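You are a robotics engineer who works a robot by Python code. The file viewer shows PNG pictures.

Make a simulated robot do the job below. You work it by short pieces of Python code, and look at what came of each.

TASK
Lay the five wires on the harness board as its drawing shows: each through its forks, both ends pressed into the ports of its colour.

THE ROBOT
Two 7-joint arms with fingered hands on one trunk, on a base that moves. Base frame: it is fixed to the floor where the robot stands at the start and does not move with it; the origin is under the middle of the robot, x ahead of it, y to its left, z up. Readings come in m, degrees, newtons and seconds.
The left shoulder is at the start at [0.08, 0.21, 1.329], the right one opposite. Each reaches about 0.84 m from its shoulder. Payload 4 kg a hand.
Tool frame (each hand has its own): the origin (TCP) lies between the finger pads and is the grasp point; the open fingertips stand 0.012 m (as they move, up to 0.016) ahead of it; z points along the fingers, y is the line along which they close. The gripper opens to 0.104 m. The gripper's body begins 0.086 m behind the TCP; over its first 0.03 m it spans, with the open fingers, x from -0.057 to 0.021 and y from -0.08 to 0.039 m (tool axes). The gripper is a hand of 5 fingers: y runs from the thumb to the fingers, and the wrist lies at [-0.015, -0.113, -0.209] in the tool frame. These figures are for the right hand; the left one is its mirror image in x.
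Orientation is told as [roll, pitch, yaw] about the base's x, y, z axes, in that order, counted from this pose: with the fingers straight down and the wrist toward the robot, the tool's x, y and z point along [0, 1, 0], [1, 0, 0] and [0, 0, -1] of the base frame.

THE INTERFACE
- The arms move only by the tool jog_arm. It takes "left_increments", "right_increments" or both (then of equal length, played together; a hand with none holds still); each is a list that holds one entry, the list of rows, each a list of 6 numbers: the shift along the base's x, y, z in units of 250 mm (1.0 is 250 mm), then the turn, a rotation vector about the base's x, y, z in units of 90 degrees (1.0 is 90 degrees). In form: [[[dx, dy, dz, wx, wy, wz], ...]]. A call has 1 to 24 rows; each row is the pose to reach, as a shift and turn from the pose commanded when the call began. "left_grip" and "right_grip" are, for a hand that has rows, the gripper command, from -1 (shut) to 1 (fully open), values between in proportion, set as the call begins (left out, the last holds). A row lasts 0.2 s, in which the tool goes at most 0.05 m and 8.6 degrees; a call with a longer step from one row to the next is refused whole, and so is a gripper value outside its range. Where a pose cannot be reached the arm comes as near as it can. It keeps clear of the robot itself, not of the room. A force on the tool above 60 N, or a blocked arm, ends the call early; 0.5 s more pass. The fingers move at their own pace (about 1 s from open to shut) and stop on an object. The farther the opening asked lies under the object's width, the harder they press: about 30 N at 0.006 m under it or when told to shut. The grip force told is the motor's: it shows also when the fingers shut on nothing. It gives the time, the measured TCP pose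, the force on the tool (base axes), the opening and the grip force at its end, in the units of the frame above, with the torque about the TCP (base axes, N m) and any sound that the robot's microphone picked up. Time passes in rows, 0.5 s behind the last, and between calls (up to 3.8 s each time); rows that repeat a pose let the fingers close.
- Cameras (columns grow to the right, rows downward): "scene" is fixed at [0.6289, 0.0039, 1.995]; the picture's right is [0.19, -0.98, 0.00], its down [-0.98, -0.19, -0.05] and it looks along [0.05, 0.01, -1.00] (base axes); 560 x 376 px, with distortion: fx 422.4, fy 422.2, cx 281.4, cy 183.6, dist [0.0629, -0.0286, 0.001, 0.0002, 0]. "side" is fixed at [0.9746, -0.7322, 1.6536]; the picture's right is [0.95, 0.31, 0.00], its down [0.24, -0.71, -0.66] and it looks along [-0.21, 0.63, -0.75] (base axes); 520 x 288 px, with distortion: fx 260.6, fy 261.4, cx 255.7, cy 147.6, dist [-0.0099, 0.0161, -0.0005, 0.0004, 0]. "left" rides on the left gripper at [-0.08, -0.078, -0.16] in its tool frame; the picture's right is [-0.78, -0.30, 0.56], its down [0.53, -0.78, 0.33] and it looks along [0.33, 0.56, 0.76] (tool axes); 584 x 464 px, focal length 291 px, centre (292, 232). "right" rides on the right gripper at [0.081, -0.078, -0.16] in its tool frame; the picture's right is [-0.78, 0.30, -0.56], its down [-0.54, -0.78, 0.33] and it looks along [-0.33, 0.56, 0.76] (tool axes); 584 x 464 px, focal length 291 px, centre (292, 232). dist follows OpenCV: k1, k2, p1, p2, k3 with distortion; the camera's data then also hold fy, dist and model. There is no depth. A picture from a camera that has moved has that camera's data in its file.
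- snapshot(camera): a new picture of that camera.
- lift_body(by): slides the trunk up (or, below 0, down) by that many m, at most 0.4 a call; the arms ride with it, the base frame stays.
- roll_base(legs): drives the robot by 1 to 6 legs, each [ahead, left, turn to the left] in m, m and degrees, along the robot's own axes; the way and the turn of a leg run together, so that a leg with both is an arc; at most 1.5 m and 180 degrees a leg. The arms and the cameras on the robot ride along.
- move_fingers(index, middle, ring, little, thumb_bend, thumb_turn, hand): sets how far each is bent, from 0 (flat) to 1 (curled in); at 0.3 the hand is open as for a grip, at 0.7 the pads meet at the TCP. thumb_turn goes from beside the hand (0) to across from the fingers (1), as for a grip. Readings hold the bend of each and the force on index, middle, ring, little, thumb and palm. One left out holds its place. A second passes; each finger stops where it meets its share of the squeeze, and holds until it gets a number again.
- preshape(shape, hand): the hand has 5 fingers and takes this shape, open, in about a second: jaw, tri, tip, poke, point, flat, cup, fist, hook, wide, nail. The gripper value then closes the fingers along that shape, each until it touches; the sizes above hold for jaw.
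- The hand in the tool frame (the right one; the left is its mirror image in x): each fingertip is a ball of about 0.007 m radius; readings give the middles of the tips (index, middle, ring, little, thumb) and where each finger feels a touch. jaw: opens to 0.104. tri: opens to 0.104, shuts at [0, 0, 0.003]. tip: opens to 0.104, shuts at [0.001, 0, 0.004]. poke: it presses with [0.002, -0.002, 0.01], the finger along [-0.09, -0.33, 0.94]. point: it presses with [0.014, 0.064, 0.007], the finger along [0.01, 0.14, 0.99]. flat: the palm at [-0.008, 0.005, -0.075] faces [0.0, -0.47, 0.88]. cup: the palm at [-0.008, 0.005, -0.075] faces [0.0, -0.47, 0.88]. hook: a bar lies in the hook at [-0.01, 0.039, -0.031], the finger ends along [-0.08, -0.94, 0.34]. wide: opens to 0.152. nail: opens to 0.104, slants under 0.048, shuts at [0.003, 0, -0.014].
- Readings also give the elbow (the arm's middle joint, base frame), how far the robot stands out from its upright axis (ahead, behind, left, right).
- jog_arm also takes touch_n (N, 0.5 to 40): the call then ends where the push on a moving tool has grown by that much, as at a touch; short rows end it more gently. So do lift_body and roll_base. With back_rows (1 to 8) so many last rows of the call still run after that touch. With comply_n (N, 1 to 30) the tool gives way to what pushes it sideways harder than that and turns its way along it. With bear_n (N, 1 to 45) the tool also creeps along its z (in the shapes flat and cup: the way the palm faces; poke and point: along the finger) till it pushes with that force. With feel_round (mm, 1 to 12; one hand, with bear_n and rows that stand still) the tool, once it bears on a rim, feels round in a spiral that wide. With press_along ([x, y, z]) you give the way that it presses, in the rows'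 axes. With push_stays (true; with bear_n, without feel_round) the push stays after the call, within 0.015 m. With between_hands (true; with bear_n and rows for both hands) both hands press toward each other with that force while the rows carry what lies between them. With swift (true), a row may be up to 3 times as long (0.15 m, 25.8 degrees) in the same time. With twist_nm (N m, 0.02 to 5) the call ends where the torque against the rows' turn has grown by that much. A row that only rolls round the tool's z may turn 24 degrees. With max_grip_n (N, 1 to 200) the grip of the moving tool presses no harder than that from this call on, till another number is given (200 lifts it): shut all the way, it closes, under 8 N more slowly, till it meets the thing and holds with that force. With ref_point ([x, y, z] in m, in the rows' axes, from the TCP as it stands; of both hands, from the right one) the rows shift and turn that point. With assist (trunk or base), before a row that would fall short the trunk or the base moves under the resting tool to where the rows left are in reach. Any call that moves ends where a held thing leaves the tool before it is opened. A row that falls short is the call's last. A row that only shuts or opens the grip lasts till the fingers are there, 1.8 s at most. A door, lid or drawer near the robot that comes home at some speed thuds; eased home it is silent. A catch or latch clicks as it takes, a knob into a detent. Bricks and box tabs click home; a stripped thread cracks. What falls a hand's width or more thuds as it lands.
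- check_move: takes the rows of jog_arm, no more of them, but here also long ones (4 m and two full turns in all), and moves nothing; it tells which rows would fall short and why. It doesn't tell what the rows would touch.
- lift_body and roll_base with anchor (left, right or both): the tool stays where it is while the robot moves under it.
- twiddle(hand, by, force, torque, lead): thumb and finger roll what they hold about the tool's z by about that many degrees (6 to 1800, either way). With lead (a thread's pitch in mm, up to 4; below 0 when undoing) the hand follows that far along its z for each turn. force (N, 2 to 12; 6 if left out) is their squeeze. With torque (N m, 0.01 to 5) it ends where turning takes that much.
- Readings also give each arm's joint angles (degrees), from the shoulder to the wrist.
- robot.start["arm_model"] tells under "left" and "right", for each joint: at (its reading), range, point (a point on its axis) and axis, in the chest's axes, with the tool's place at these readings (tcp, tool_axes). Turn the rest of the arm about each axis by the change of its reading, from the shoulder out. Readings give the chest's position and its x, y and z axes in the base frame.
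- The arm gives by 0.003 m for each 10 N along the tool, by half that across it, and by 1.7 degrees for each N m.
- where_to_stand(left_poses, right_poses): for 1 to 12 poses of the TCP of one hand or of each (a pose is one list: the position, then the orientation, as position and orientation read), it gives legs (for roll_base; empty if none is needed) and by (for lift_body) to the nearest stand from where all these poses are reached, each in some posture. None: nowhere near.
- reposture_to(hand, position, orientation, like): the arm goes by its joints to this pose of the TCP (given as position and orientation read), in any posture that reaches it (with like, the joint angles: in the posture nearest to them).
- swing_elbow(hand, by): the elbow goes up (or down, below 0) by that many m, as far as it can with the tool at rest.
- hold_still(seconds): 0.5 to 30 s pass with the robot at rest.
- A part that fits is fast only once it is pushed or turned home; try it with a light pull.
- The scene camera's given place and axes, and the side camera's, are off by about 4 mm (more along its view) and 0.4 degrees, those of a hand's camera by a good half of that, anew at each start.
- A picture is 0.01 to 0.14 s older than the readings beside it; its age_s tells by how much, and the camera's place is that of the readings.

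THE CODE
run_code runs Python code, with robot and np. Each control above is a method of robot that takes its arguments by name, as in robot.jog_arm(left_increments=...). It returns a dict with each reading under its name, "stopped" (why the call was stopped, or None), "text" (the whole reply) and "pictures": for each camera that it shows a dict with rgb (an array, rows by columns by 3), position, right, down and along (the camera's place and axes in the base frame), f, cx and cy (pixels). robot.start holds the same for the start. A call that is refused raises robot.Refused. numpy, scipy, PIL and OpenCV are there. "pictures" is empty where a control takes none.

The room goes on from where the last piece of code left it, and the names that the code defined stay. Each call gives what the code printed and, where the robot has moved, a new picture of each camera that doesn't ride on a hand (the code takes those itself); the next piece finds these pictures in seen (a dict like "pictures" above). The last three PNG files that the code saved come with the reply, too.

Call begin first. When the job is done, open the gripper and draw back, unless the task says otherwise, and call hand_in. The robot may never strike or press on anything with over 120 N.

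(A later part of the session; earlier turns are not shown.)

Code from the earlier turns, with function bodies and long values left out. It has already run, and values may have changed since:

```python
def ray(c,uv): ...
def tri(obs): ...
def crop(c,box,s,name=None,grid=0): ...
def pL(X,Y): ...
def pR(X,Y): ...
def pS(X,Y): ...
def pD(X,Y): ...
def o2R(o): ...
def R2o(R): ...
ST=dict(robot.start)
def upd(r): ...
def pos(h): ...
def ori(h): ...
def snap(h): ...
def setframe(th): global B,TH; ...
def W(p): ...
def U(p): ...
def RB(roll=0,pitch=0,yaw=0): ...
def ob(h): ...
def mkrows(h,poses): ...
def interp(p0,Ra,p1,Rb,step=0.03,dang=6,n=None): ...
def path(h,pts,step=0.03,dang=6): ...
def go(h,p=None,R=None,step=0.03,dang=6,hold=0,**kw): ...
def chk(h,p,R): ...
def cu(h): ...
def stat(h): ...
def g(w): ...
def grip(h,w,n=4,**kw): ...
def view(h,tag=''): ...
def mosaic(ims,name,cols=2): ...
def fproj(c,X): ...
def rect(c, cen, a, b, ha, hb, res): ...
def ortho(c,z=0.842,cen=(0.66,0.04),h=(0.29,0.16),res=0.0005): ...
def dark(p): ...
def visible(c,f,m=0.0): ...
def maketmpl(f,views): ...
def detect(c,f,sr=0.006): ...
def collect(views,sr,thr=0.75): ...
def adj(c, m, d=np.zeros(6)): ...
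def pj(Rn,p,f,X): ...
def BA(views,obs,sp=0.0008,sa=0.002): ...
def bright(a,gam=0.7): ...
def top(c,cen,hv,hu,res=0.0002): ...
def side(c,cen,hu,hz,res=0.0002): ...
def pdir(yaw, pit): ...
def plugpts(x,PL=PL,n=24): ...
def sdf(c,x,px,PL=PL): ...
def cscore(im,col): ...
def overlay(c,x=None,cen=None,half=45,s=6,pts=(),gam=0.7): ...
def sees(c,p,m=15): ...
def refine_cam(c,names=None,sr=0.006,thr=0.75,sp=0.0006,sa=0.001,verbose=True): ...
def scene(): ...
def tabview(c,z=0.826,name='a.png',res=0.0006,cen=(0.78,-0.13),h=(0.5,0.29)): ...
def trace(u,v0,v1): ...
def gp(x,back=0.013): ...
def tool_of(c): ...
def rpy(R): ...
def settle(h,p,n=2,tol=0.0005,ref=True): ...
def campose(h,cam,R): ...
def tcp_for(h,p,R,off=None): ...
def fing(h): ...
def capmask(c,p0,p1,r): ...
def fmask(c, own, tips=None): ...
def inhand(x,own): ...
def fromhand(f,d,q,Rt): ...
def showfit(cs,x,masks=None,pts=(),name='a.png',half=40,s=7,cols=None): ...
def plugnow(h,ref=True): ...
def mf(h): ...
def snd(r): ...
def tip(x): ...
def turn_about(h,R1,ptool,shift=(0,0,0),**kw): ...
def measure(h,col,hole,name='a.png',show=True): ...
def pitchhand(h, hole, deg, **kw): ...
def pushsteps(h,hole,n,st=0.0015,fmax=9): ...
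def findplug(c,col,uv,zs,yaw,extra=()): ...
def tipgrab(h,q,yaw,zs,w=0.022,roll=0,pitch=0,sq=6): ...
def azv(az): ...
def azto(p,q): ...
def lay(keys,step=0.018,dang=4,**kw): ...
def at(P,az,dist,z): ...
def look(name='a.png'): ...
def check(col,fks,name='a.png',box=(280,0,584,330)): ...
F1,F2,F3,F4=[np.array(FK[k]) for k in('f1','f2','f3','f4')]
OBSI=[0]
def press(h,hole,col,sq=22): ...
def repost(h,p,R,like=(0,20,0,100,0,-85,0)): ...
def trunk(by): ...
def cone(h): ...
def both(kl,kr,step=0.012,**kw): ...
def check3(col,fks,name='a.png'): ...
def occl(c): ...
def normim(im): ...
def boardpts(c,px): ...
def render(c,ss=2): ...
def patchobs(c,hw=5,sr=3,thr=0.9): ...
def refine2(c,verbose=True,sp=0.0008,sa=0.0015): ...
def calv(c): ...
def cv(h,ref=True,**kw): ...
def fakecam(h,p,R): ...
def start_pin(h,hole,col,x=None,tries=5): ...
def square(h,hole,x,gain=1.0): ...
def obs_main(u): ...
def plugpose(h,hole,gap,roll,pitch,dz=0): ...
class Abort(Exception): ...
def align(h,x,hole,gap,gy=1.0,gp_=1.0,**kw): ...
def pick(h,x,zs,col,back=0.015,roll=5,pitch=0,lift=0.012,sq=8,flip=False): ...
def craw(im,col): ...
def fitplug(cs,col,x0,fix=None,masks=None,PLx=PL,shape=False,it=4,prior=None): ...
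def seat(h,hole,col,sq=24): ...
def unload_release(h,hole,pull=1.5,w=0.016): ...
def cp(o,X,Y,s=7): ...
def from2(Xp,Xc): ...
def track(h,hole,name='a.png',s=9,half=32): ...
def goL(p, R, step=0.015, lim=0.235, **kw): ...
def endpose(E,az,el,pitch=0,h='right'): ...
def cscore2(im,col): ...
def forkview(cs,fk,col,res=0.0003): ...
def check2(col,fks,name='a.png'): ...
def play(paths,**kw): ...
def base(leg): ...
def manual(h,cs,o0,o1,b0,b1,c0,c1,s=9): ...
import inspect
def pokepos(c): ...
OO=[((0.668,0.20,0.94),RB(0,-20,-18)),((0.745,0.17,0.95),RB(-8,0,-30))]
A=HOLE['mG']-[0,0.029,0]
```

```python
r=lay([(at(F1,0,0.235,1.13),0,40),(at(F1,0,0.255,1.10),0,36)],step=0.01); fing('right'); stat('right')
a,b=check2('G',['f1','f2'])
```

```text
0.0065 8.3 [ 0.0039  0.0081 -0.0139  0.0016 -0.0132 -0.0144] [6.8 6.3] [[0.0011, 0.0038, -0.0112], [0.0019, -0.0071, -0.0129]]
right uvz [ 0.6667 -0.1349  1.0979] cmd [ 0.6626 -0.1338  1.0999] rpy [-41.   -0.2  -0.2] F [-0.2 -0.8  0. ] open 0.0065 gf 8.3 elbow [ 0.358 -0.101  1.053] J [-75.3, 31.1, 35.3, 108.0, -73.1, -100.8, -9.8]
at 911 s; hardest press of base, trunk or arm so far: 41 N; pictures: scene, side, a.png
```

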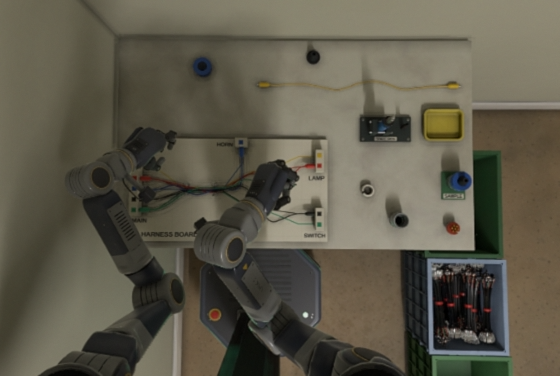

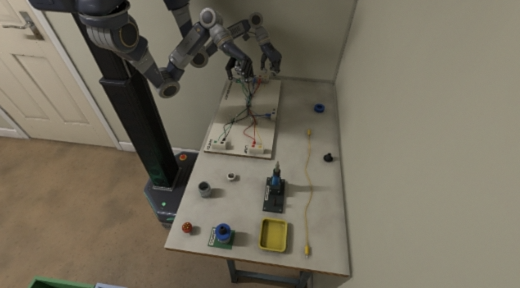

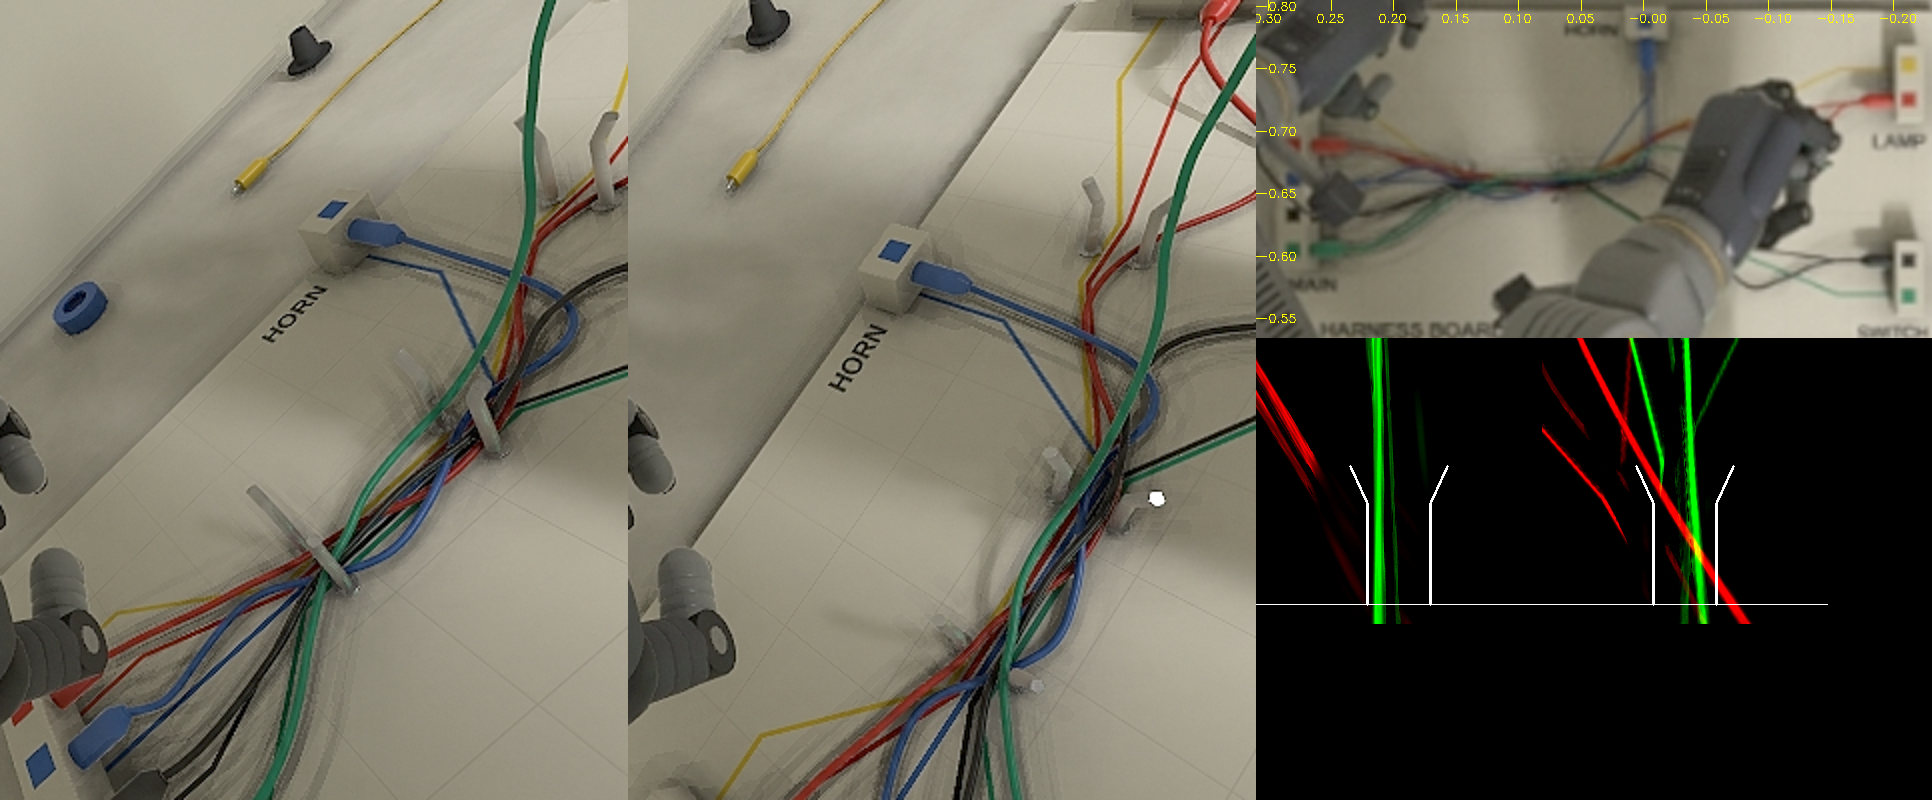

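```python
r=lay([(at(F2,0,0.20,1.075),0,32)],step=0.012)
goL([0.70,0.15,0.95],RB(0,-12,-28),step=0.02)
base([-0.078,-0.02,0])
r=lay([(at(F2,-12,0.21,1.063),-12,30),(at(F2,-28,0.218,1.055),-24,28)],step=0.012); fing('right'); stat('right')
OO=[((0.655,0.10,0.935),RB(0,-15,-32)),((0.70,0.06,0.95),RB(-10,0,-48))]
goL(*OO[0],step=0.02); OBSI[0]=0
a,b=check2('G',['f2','f4'])
```

```text
base [ 0.1774 -0.0489  0.    ] 10.5
left uvz [0.7029 0.1503 0.95  ] cmd [0.7029 0.1503 0.95  ] rpy [ -0.2 -11.9 -27.6] F [ 0.4 -0.1 -0.3] open 0.0204 gf 0.1 elbow [0.308 0.137 1.025] J [-13.9, 13.7, 32.2, 95.9, 28.1, -73.3, -47.4]
right uvz [ 0.668  -0.1542  1.0716] cmd [ 0.668  -0.1542  1.0716] rpy [-37.   -0.2  -0.2] F [-0.2  0.  -1. ] open 0.0061 gf 8.2 elbow [ 0.318 -0.104  1.069] J [-64.9, 36.8, 38.8, 96.0, -66.2, -89.0, -7.4]
   0.0062 8.2 [ 0.0039  0.0081 -0.0139  0.0031 -0.0128 -0.0151] [6.7 6. ] [[0.0016, 0.0042, -0.011], [0.0038, -0.0084, -0.0129]]
right uvz [ 0.5503 -0.1455  1.0506] cmd [ 0.5512 -0.1447  1.0518] rpy [-33.   0. -24.] F [1.2 0.7 0.1] open 0.0062 gf 8.2 elbow [ 0.264 -0.107  1.06 ] J [-82.9, 33.4, 46.5, 101.3, -79.4, -108.1, 15.3]
at 924 s; hardest press of base, trunk or arm so far: 41 N; pictures: scene, side, a.png
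```

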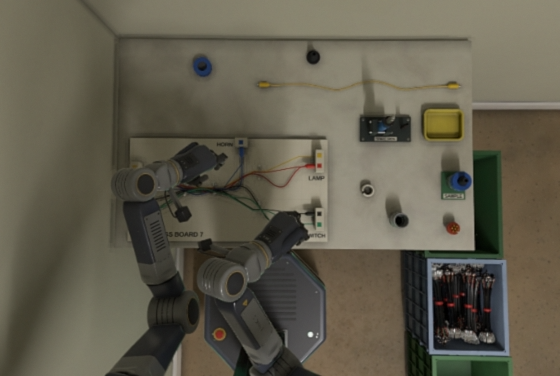

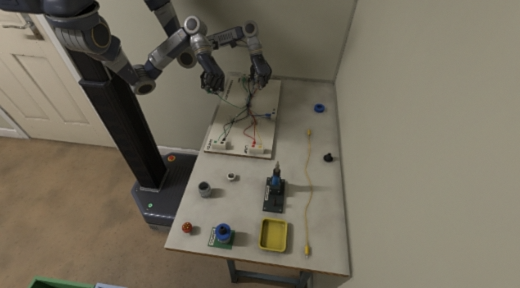

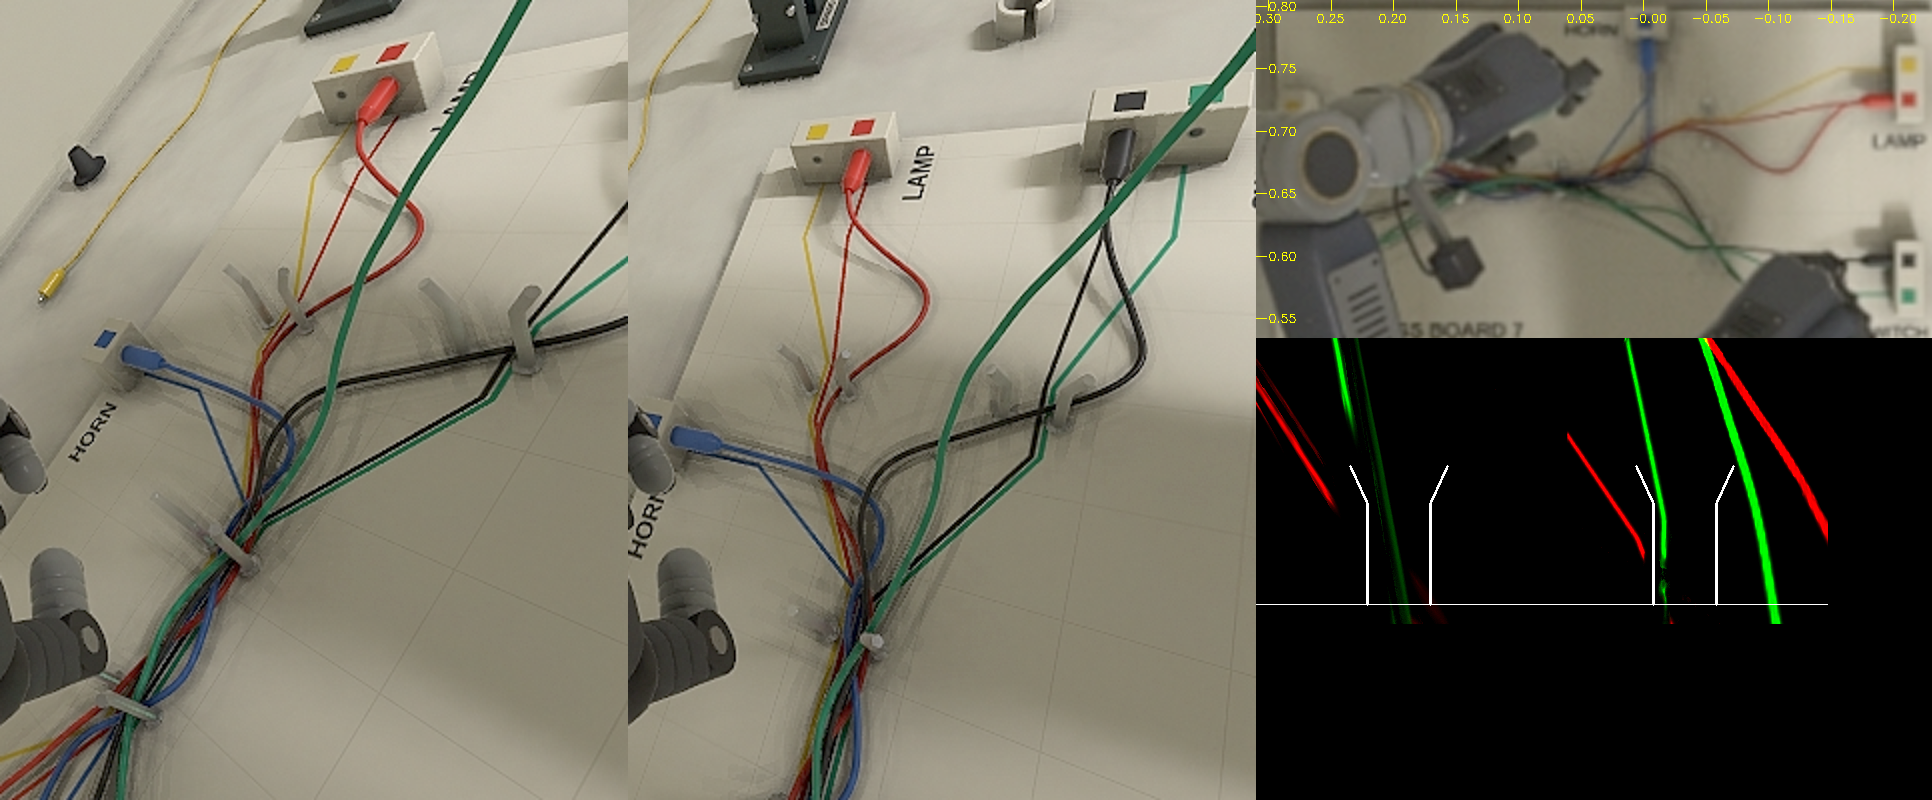

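```python
r=lay([(at(F2,-28,0.255,1.01),-24,22),(at(F2,-28,0.278,0.975),-22,16)],step=0.012,touch_n=3); fing('right'); stat('right')
a,b=check2('G',['f2','f4'])
```

```text
0.0064 7.8 [ 0.0039  0.0081 -0.0139  0.002  -0.0126 -0.0161] [6.6 6.2] [[0.0011, 0.0037, -0.0103], [0.0016, -0.0069, -0.0121]]
right uvz [ 0.5216 -0.1975  0.9674] cmd [ 0.5242 -0.1968  0.9673] rpy [-20.9   0.2 -21.9] F [-1.1 -0.2 -0.8] open 0.0064 gf 7.8 elbow [ 0.241 -0.271  1.017] J [-101.2, 0.5, 60.0, 116.0, -44.8, -108.2, 38.4]
at 931 s; hardest press of base, trunk or arm so far: 41 N; pictures: scene, side, a.png
```

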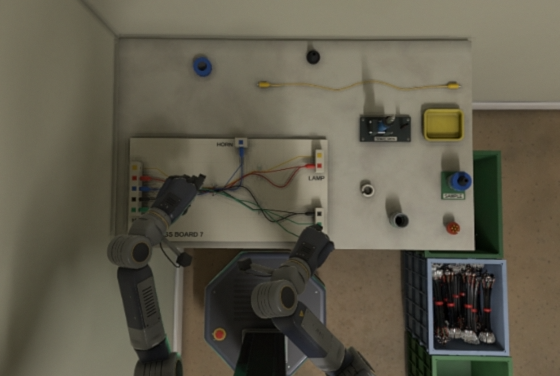

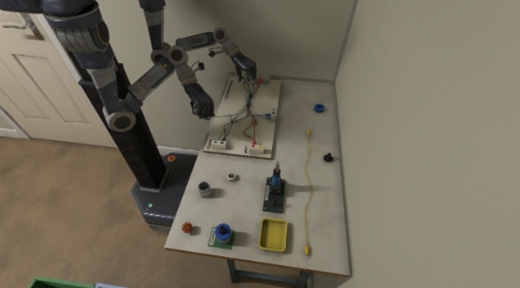

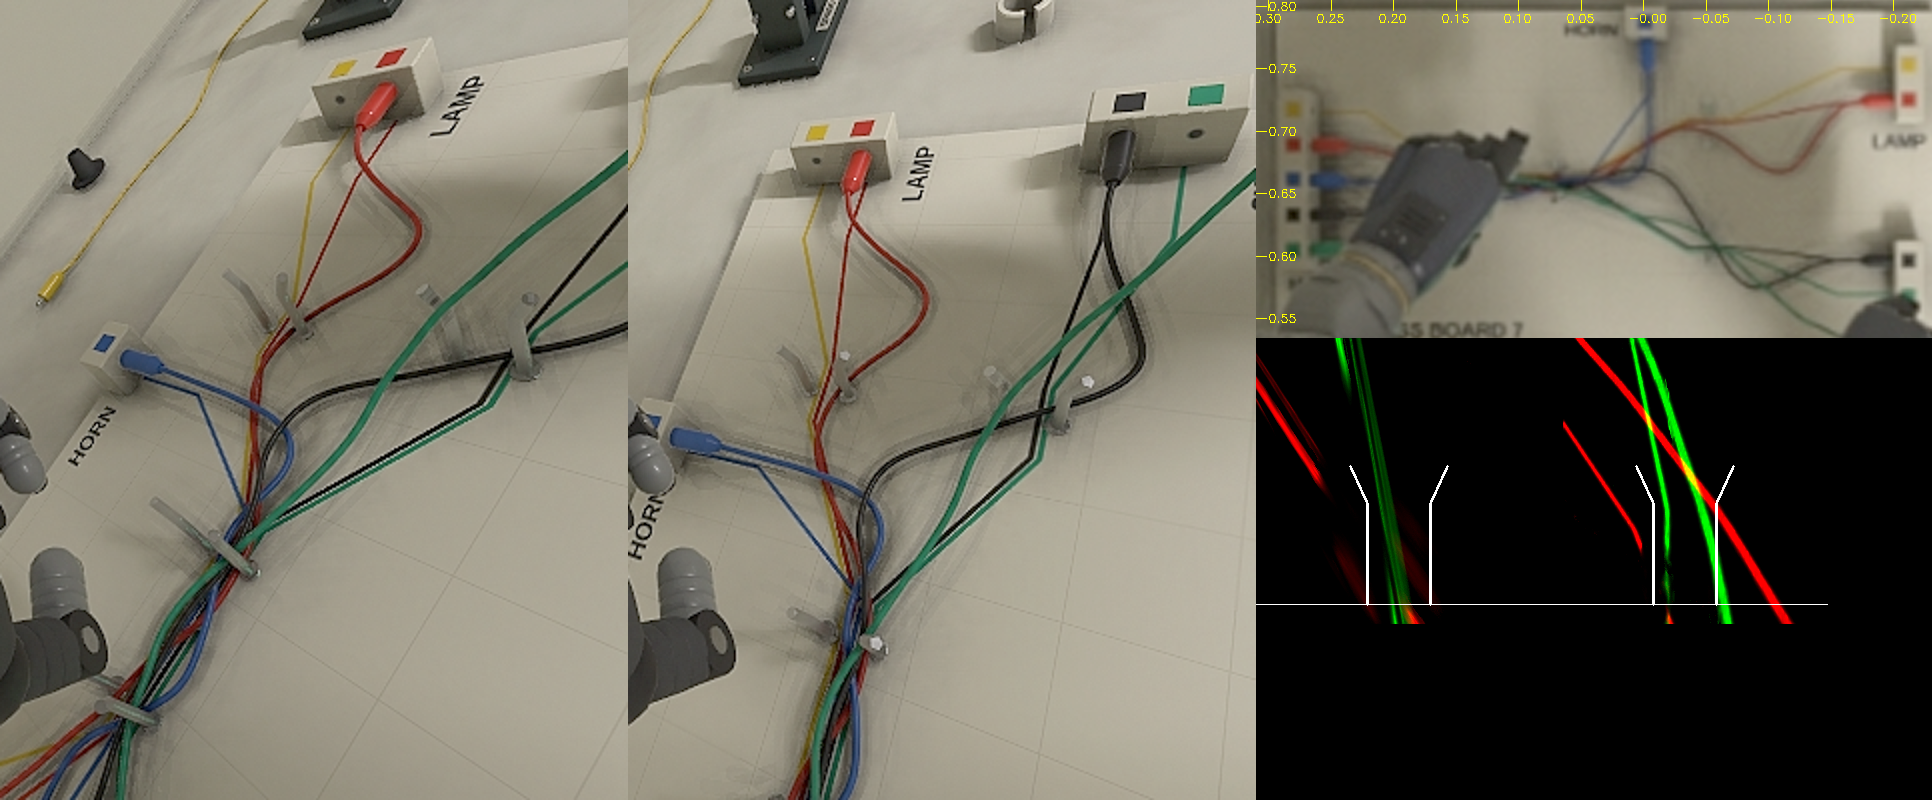

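```python
r=lay([(at(F2,-28,0.275,0.945),-18,12,-5),(at(F2,-27,0.262,0.915),-12,6,-10)],step=0.01,touch_n=3); fing('right'); stat('right')
a,b=check2('G',['f2','f4'])
```

```text
0.0066 8.1 [ 0.0039  0.0081 -0.0139  0.0033 -0.0121 -0.0163] [6.  5.7] [[0.0009, 0.0035, -0.0109], [0.0022, -0.0071, -0.0134]]
right uvz [ 0.5401 -0.1857  0.904 ] cmd [ 0.5415 -0.1844  0.9042] rpy [-10.7 -10.2 -12. ] F [0.3 0.2 0. ] open 0.0066 gf 8.1 elbow [ 0.24  -0.385  1.048] J [-87.1, -21.3, 32.8, 113.1, -36.1, -86.3, 65.9]
at 937 s; hardest press of base, trunk or arm so far: 41 N; pictures: scene, side, a.png
```

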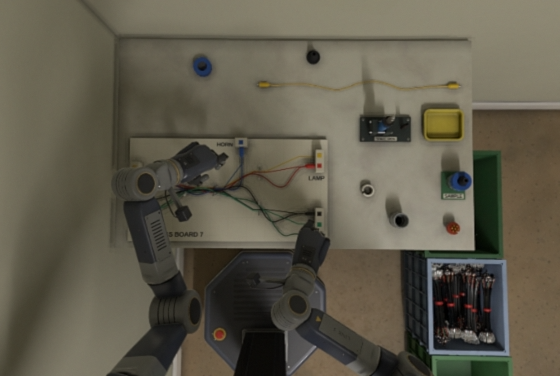

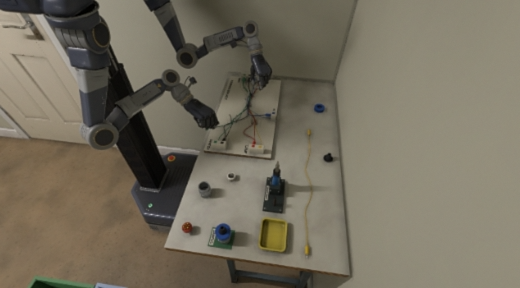

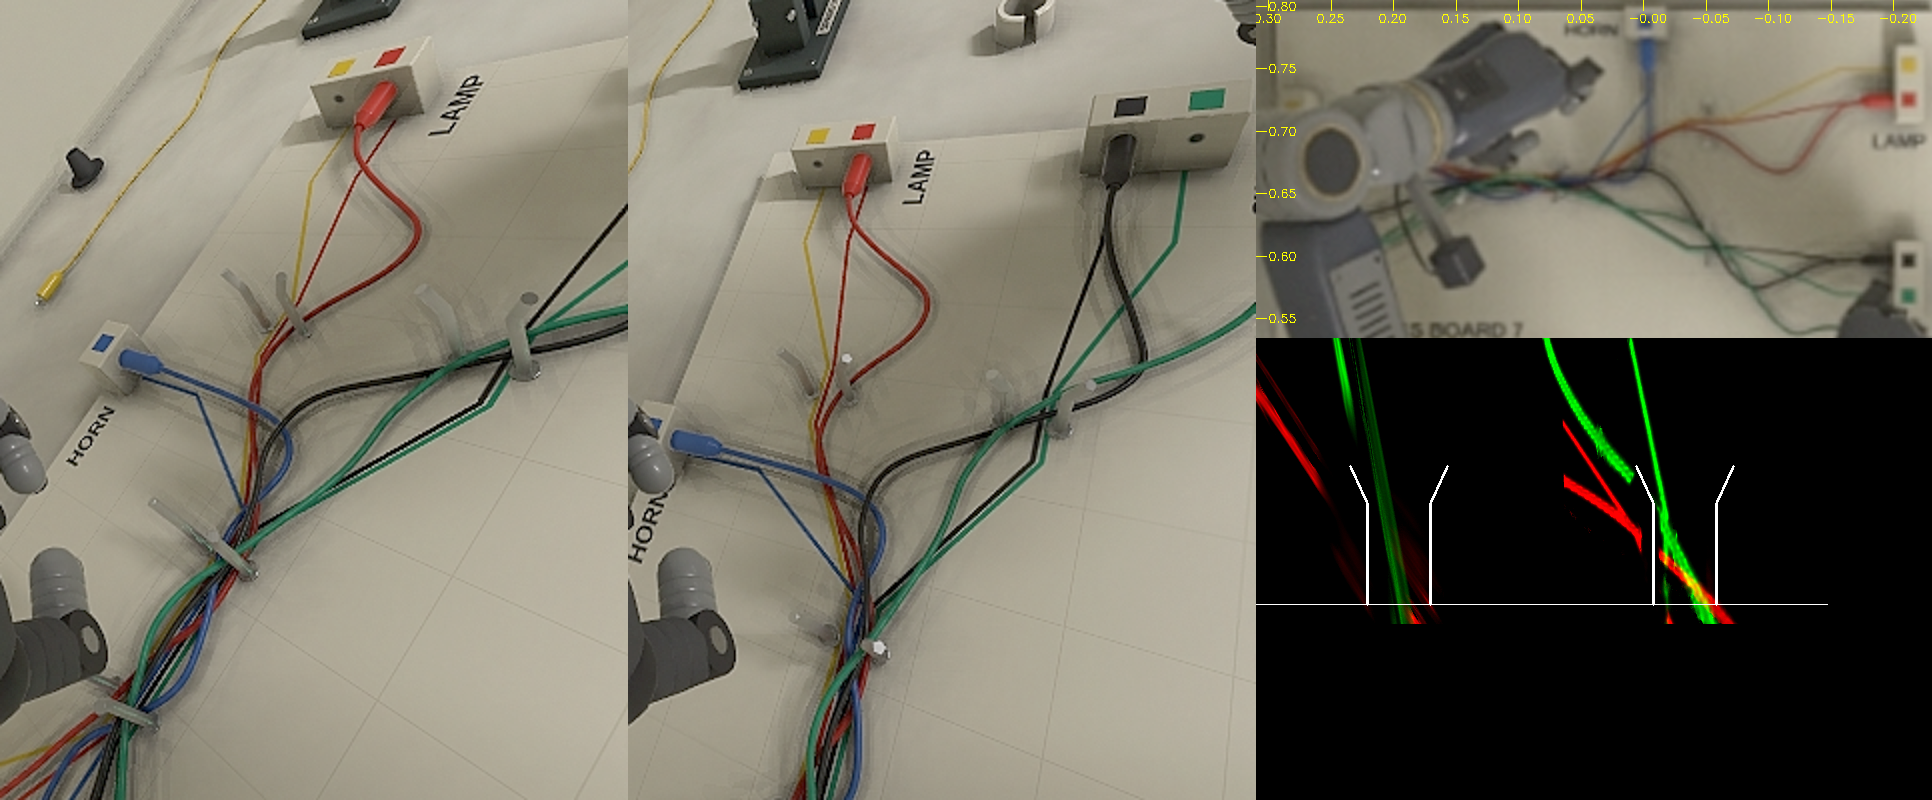

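```python
r=lay([((0.555,-0.150,0.895),-4,2,-15),((0.5693,-0.146,0.878),0,0,-18)],step=0.008,touch_n=3); print(r['stopped']); fing('right'); stat('right')
Ro=RB(0,-30,-84); po=campose('left',(0.575,0.035,1.012),Ro); print(po)
goL(po+[0,0.03,0.03],Ro,step=0.015); r=go('left',po,Ro,step=0.01,touch_n=3); print(r['stopped']); stat('left')
x,cs=measure('right','G','sG'); mosaic([bright(c['rgb']) for c in cs],'b.png')
```

```text
None
   0.006 7.3 [ 0.0044  0.0078 -0.0138  0.0033 -0.0135 -0.0147] [6.4 6.3] [[0.0008, 0.0029, -0.0093], [0.0023, -0.0085, -0.0125]]
right uvz [ 0.5724 -0.1654  0.8667] cmd [ 0.5746 -0.164   0.8659] rpy [ -4.9 -18.1  -0. ] F [ 0.6 -0.2 -0.3] open 0.006 gf 7.3 elbow [ 0.24  -0.42   1.064] J [-88.4, -28.5, 31.3, 104.8, -41.3, -62.0, 76.7]
[ 0.6703 -0.1029  0.9125]
None
left uvz [ 0.6681 -0.1027  0.91  ] cmd [ 0.6703 -0.1029  0.9125] rpy [ -0.  -30.3 -83.8] F [-0.3 -0.3 -0.5] open 0.0204 gf 0.0 elbow [0.357 0.107 1.041] J [-23.9, 26.0, 25.4, 61.4, 56.9, -81.0, -91.5]
plug [ 0.5683 -0.1751  0.8789] [178.2   8. ] tip-hole mm [-1.2 16.7 23.6] inhand [-11.4  -2.1 -12.1] [-1.    0.01 -0.06]
at 948 s; hardest press of base, trunk or arm so far: 41 N; pictures: scene, side, a.png, b.png
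```

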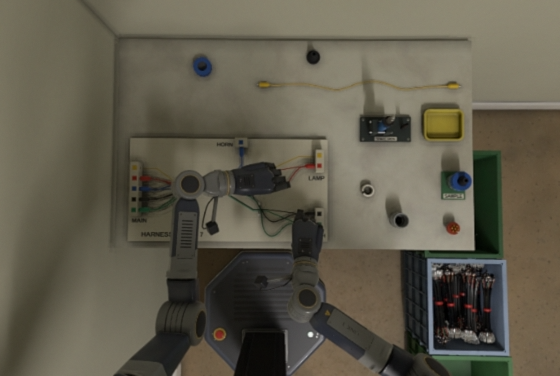

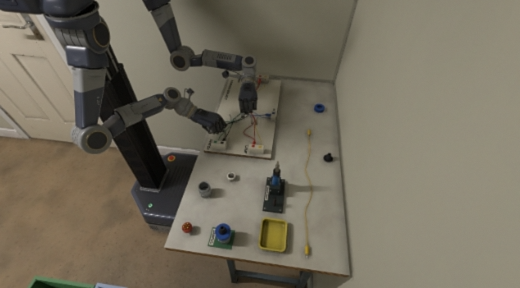

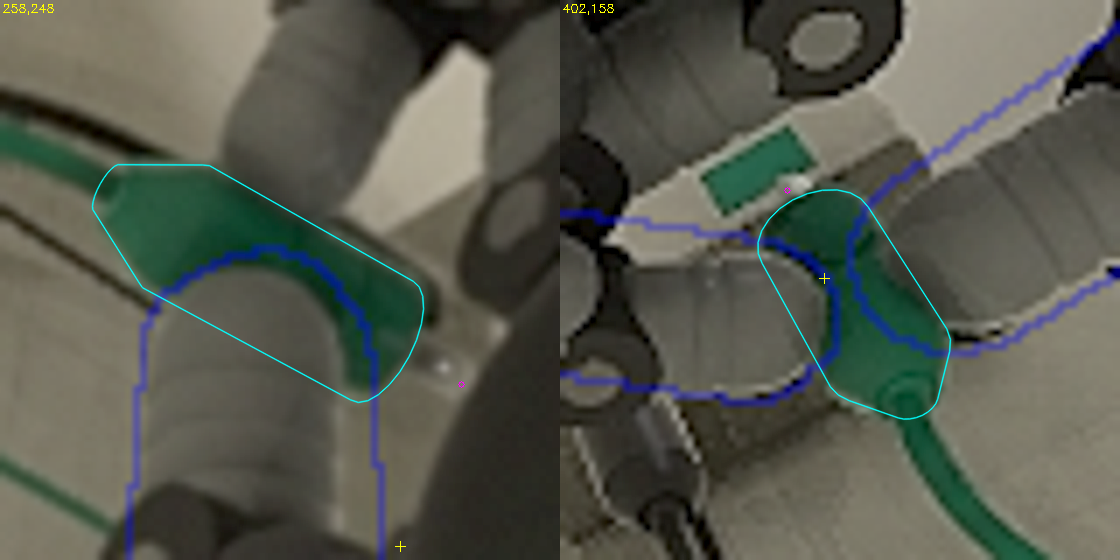

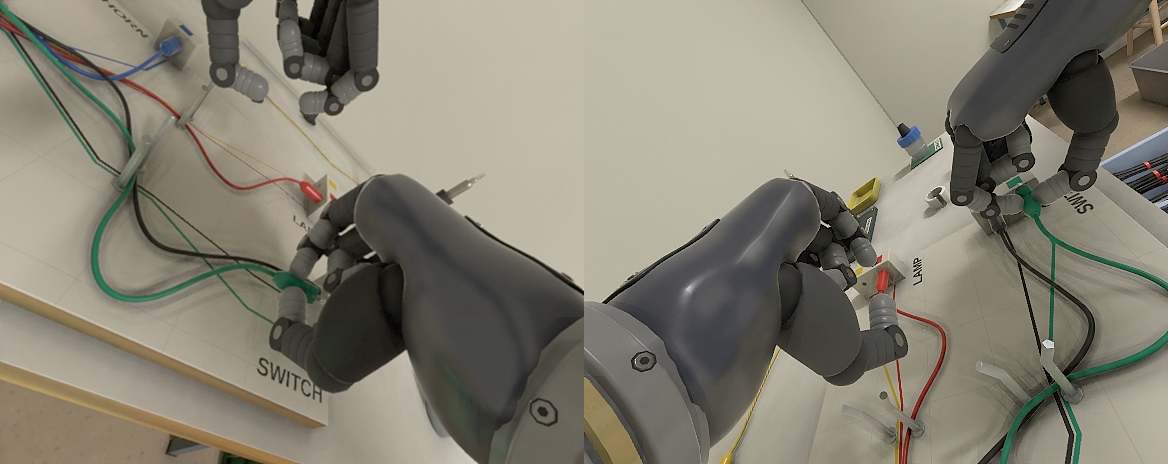

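```python
p,R=plugpose('right','sG',0.012,-3,-18,0.003)
r=go('right',p,R,step=0.004,touch_n=3,hold=1); print(r['stopped']); fing('right'); print(ST['right_finger forces'])
x,cs=measure('right','G','sG',show=False)
align('right',x,'sG',0.004,0.7,0.6); fing('right'); print(ST['right_finger forces']); x,cs=measure('right','G','sG'); stat('right')
```

```text
None
   0.006 7.8 [ 0.0044  0.0089 -0.0154  0.0018 -0.0117 -0.0148] [6.6 6.3] [[0.0011, 0.0041, -0.0101], [0.0024, -0.0072, -0.0117]]
[6.6, 0.0, 0.0, 0.1, 6.3, 0.0]
plug [ 0.5693 -0.1791  0.8602] [178.8   6. ] tip-hole mm [-0.1 12.6  4.6] inhand [-11.7  -1.8 -11.2] [-1.    0.02 -0.05]
   0.006 7.6 [ 0.0044  0.0089 -0.0154  0.0018 -0.0117 -0.0148] [6.6 6.3] [[0.0002, 0.004, -0.0095], [0.002, -0.0073, -0.0118]]
[6.6, 0.0, 0.1, 0.1, 6.3, 0.1]
plug [ 0.5695 -0.1881  0.8564] [180.8   1.8] tip-hole mm [0.4 3.6 0.1] inhand [-11.6  -1.5 -11. ] [-1.    0.03 -0.04]
right uvz [ 0.5733 -0.1762  0.8454] cmd [ 0.575  -0.1768  0.8449] rpy [  1.  -18.1  -0.4] F [ 0.4  0.3 -0.3] open 0.006 gf 7.6 elbow [ 0.24  -0.436  1.076] J [-86.9, -33.4, 30.7, 102.1, -41.5, -52.2, 85.6]
at 950 s; hardest press of base, trunk or arm so far: 41 N; pictures: scene, side, a.png
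```

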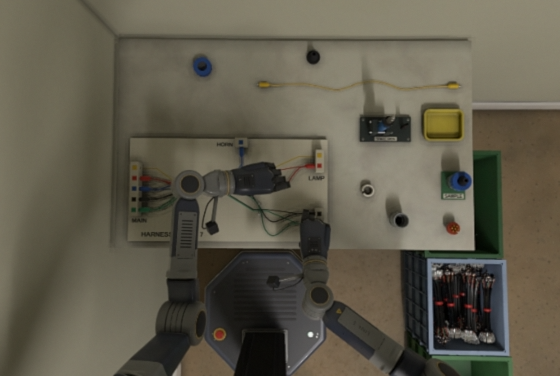

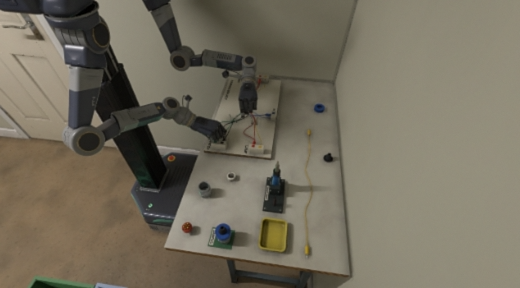

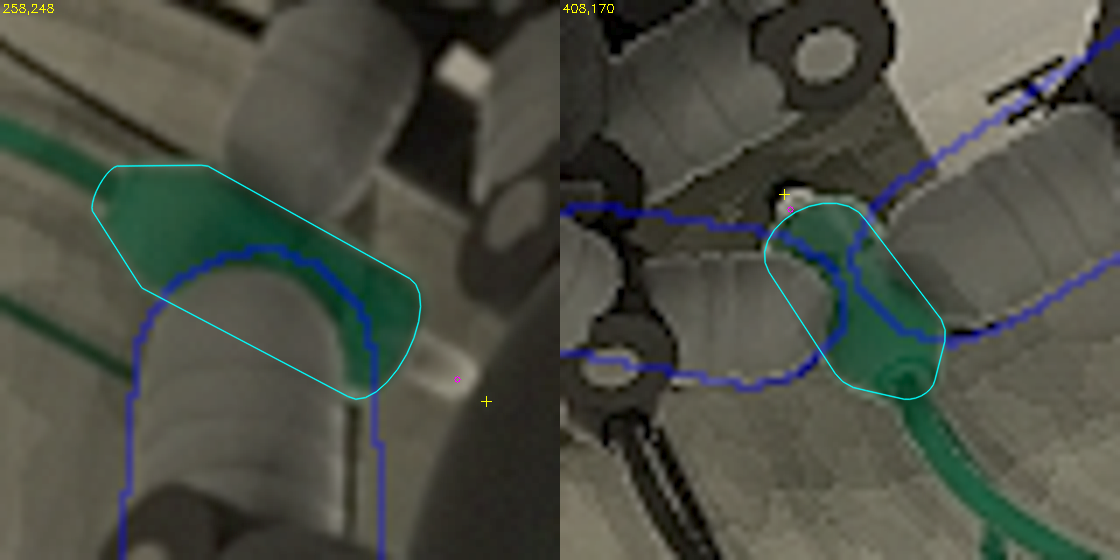

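```python
go('right',cu('right')+[0.0,-0.001,-0.0006],hold=2)
r=pushsteps('right','sG',6,st=0.002,fmax=3.0)
x,cs=measure('right','G','sG'); fing('right'); print(ST['right_finger forces'])
```

```text
cmd [ 0.575  -0.1798  0.8443] face-hole mm [ 0.4  8.8 -1.7] F [ 0.1 -0.1  0. ] [7.8, 0.0, 0.0, 0.1, 6.2, 0.0] []
cmd [ 0.575  -0.1818  0.8443] face-hole mm [ 0.5  7.3 -1.3] F [ 0.4  2.2 -0.9] [7.3, 0.1, 0.1, 0.1, 6.2, 0.0] []
cmd [ 0.575  -0.1838  0.8443] face-hole mm [-0.1  5.8 -1.3] F [ 0.6  2.8 -0.1] [7.1, 0.1, 0.1, 0.0, 6.1, 0.1] []
cmd [ 0.575  -0.1858  0.8443] face-hole mm [ 0.5  4.5 -1.3] F [ 0.3  3.9 -0.4] [6.6, 0.1, 0.1, 0.0, 6.1, 0.0] []
plug [ 0.5695 -0.1947  0.8552] [-179.1    0.9] tip-hole mm [ 0.4 -2.9 -1.2] inhand [-10.1  -1.7 -10.9] [-1.    0.03 -0.03]
   0.006 7.7 [ 0.0044  0.0089 -0.0154  0.0027 -0.0117 -0.015 ] [6.6 6.1] [[0.0006, 0.0045, -0.0099], [0.0014, -0.0074, -0.0124]]
[6.6, 0.1, 0.1, 0.0, 6.1, 0.0]
at 954 s; hardest press of base, trunk or arm so far: 41 N; pictures: scene, side, a.png
```

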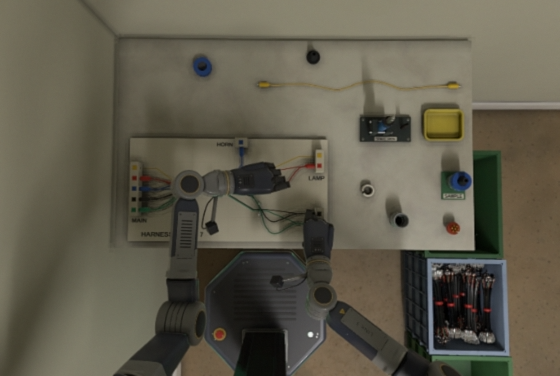

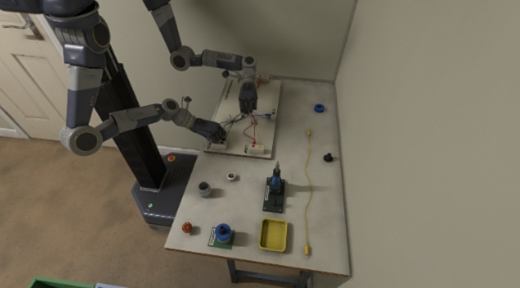

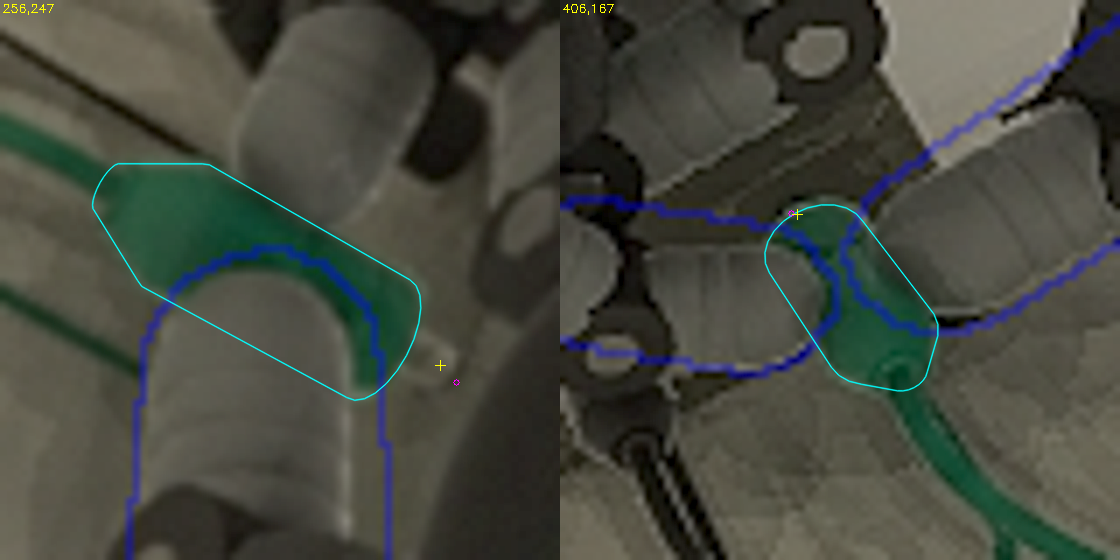

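```python
ok=seat('right','sG','G',sq=25); print(ok); stat('right'); print(ST['right_finger forces'])
```

```text
0.004 25.3 [ 0.004   0.0094 -0.0134  0.0027 -0.0117 -0.015 ] [21.3 20.6] [[0.0, 0.0041, -0.0091], [0.0006, -0.007, -0.0084]]
plug [ 0.5696 -0.1946  0.8553] [-180.8    1.5] tip-hole mm [ 0.2 -2.9 -1.1] inhand [ -9.7  -2.  -10.9] [-1.   -0.   -0.04]
cmd [ 0.575  -0.1888  0.8443] face-hole mm [ 0.2  5.2 -1.6] F [2.  6.1 0.4] [23.3, 0.0, 0.1, 0.1, 20.3, 0.0] []
plug [ 0.5695 -0.1954  0.8553] [180.    1.2] tip-hole mm [ 0.2 -3.7 -1.1] inhand [ -9.7  -1.8 -11.1] [-1.    0.01 -0.04]
cmd [ 0.575  -0.1918  0.8443] face-hole mm [-0.5  4.  -1.2] F [ 3.1  8.8 -0.7] [24.7, 0.0, 0.0, 0.0, 20.7, 0.1] []
plug [ 0.5693 -0.1964  0.8553] [-178.9    0.9] tip-hole mm [ 0.3 -4.7 -1.2] inhand [ -9.4  -1.3 -10.8] [-1.    0.03 -0.03]
cmd [ 0.575  -0.1948  0.8443] face-hole mm [ 0.3  2.8 -1.1] F [ 2.5 10.6 -1.6] [24.0, 0.0, 0.0, 0.0, 21.0, 0.0] []
plug [ 0.5691 -0.197   0.8556] [-180.2   -0.2] tip-hole mm [-0.2 -5.2 -1. ] inhand [ -8.4  -1.7 -11.1] [-1.   -0.   -0.02]
cmd [ 0.575  -0.1978  0.8443] face-hole mm [-0.3 -0.3 -1.1] F [ 2.6 10.2 -0.5] [24.1, 0.1, 0.1, 0.0, 20.6, 0.1] ['heard: snap']
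   0.0037 25.0 [ 0.004   0.0094 -0.0134  0.0044 -0.0111 -0.0147] [24.1 20.6] [[0.0015, 0.0043, -0.0092], [0.0012, -0.0061, -0.0103]]
plug [ 0.5689 -0.2008  0.8558] [179.7   1.1] tip-hole mm [-0.4 -9.1 -0.6] inhand [ -8.3  -1.6 -11.3] [-1.    0.   -0.04]
True
right uvz [ 0.5726 -0.1935  0.8451] cmd [ 0.575  -0.1978  0.8443] rpy [  1.3 -18.1  -0.2] F [ 2.5 10.9 -0.4] open 0.0037 gf 25.0 elbow [ 0.24  -0.451  1.088] J [-86.2, -36.9, 30.6, 102.8, -41.1, -49.7, 87.5]
[24.1, 0.1, 0.1, 0.0, 20.6, 0.1]
at 958 s; hardest press of base, trunk or arm so far: 41 N; pictures: scene, side, a.png
```

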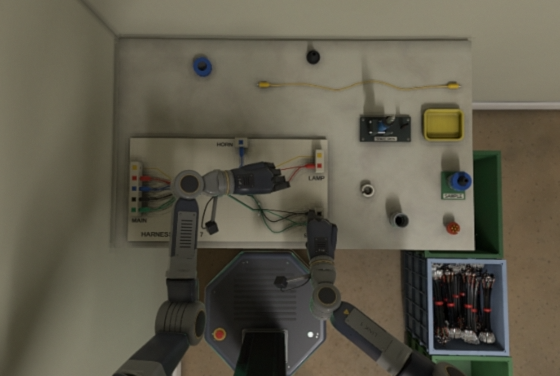

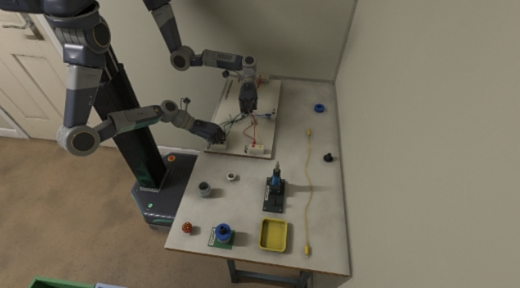

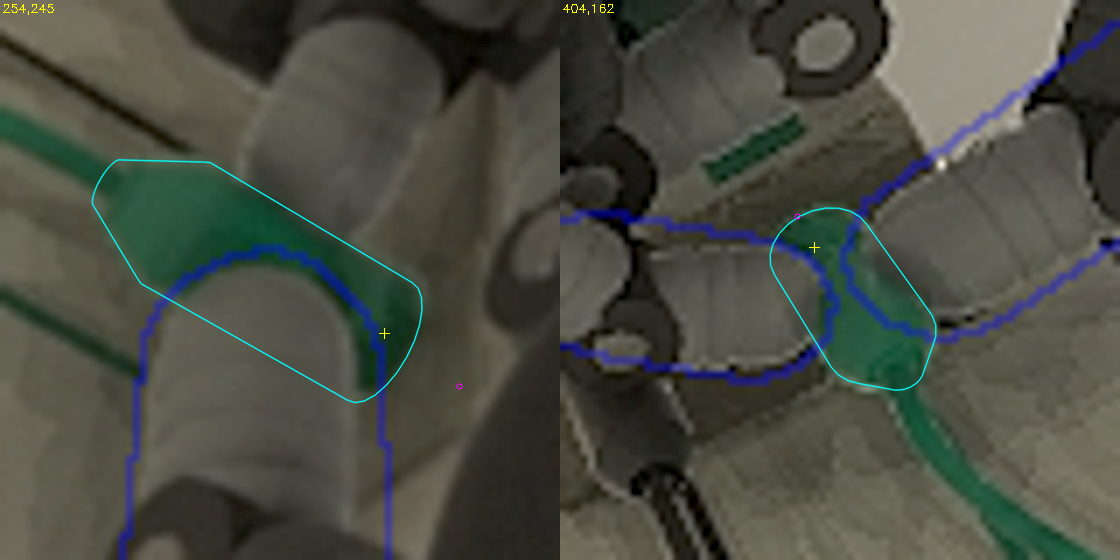

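```python
unload_release('right','sG')
go('right',cu('right')+[0,0.0,0.05],step=0.015)
a=cv('right'); b=cv('left'); mosaic([bright(a['rgb']),bright(b['rgb'])],'a.png')
grip('right',0.021,n=3)
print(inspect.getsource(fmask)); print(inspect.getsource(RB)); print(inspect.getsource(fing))
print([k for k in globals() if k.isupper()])
```

```text
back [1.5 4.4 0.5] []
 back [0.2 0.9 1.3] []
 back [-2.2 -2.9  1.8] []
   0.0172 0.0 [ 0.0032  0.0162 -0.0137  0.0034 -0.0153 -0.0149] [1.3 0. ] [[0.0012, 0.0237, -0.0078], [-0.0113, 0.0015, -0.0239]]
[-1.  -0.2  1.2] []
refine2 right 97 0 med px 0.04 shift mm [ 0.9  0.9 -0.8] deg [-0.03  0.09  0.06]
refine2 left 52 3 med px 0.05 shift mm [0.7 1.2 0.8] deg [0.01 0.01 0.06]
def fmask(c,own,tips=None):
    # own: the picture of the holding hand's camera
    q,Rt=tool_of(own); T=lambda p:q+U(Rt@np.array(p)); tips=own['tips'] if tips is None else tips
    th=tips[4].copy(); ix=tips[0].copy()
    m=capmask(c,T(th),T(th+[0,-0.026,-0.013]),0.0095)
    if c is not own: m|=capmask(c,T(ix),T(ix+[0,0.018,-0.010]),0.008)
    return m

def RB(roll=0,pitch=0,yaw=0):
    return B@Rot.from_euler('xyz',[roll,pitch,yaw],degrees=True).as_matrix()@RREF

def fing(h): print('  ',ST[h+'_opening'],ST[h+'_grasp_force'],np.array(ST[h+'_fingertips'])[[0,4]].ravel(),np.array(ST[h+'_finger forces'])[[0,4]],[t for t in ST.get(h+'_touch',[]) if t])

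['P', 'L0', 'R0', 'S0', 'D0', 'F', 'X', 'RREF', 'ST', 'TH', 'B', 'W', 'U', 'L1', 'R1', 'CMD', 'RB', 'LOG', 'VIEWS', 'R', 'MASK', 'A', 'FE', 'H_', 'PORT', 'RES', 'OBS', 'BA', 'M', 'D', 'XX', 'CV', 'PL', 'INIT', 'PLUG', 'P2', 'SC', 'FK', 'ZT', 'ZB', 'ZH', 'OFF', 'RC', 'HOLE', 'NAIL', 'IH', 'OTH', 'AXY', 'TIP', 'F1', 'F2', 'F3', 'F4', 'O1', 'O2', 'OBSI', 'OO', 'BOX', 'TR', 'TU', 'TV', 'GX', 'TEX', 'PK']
at 967 s; hardest press of base, trunk or arm so far: 41 N; pictures: scene, side, a.png
```

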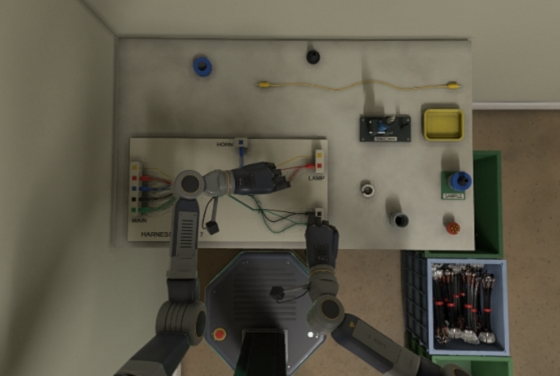

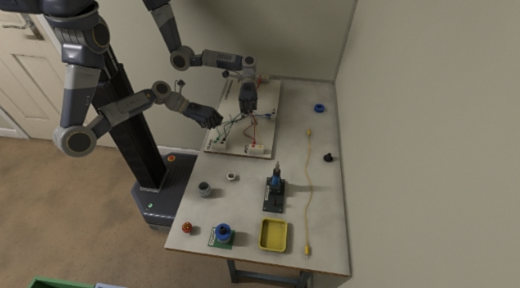

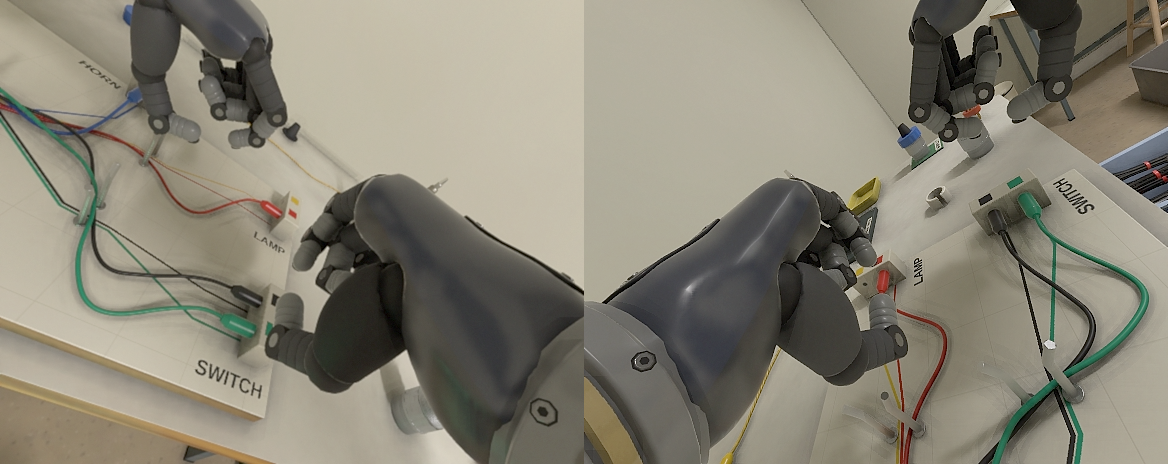

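```python
mosaic([crop(a,(255,200,395,380),5,grid=10),crop(b,(315,0,505,150),5,grid=10)],'a.png')
```

```text
at 967 s; hardest press of base, trunk or arm so far: 41 N; pictures: a.png
```

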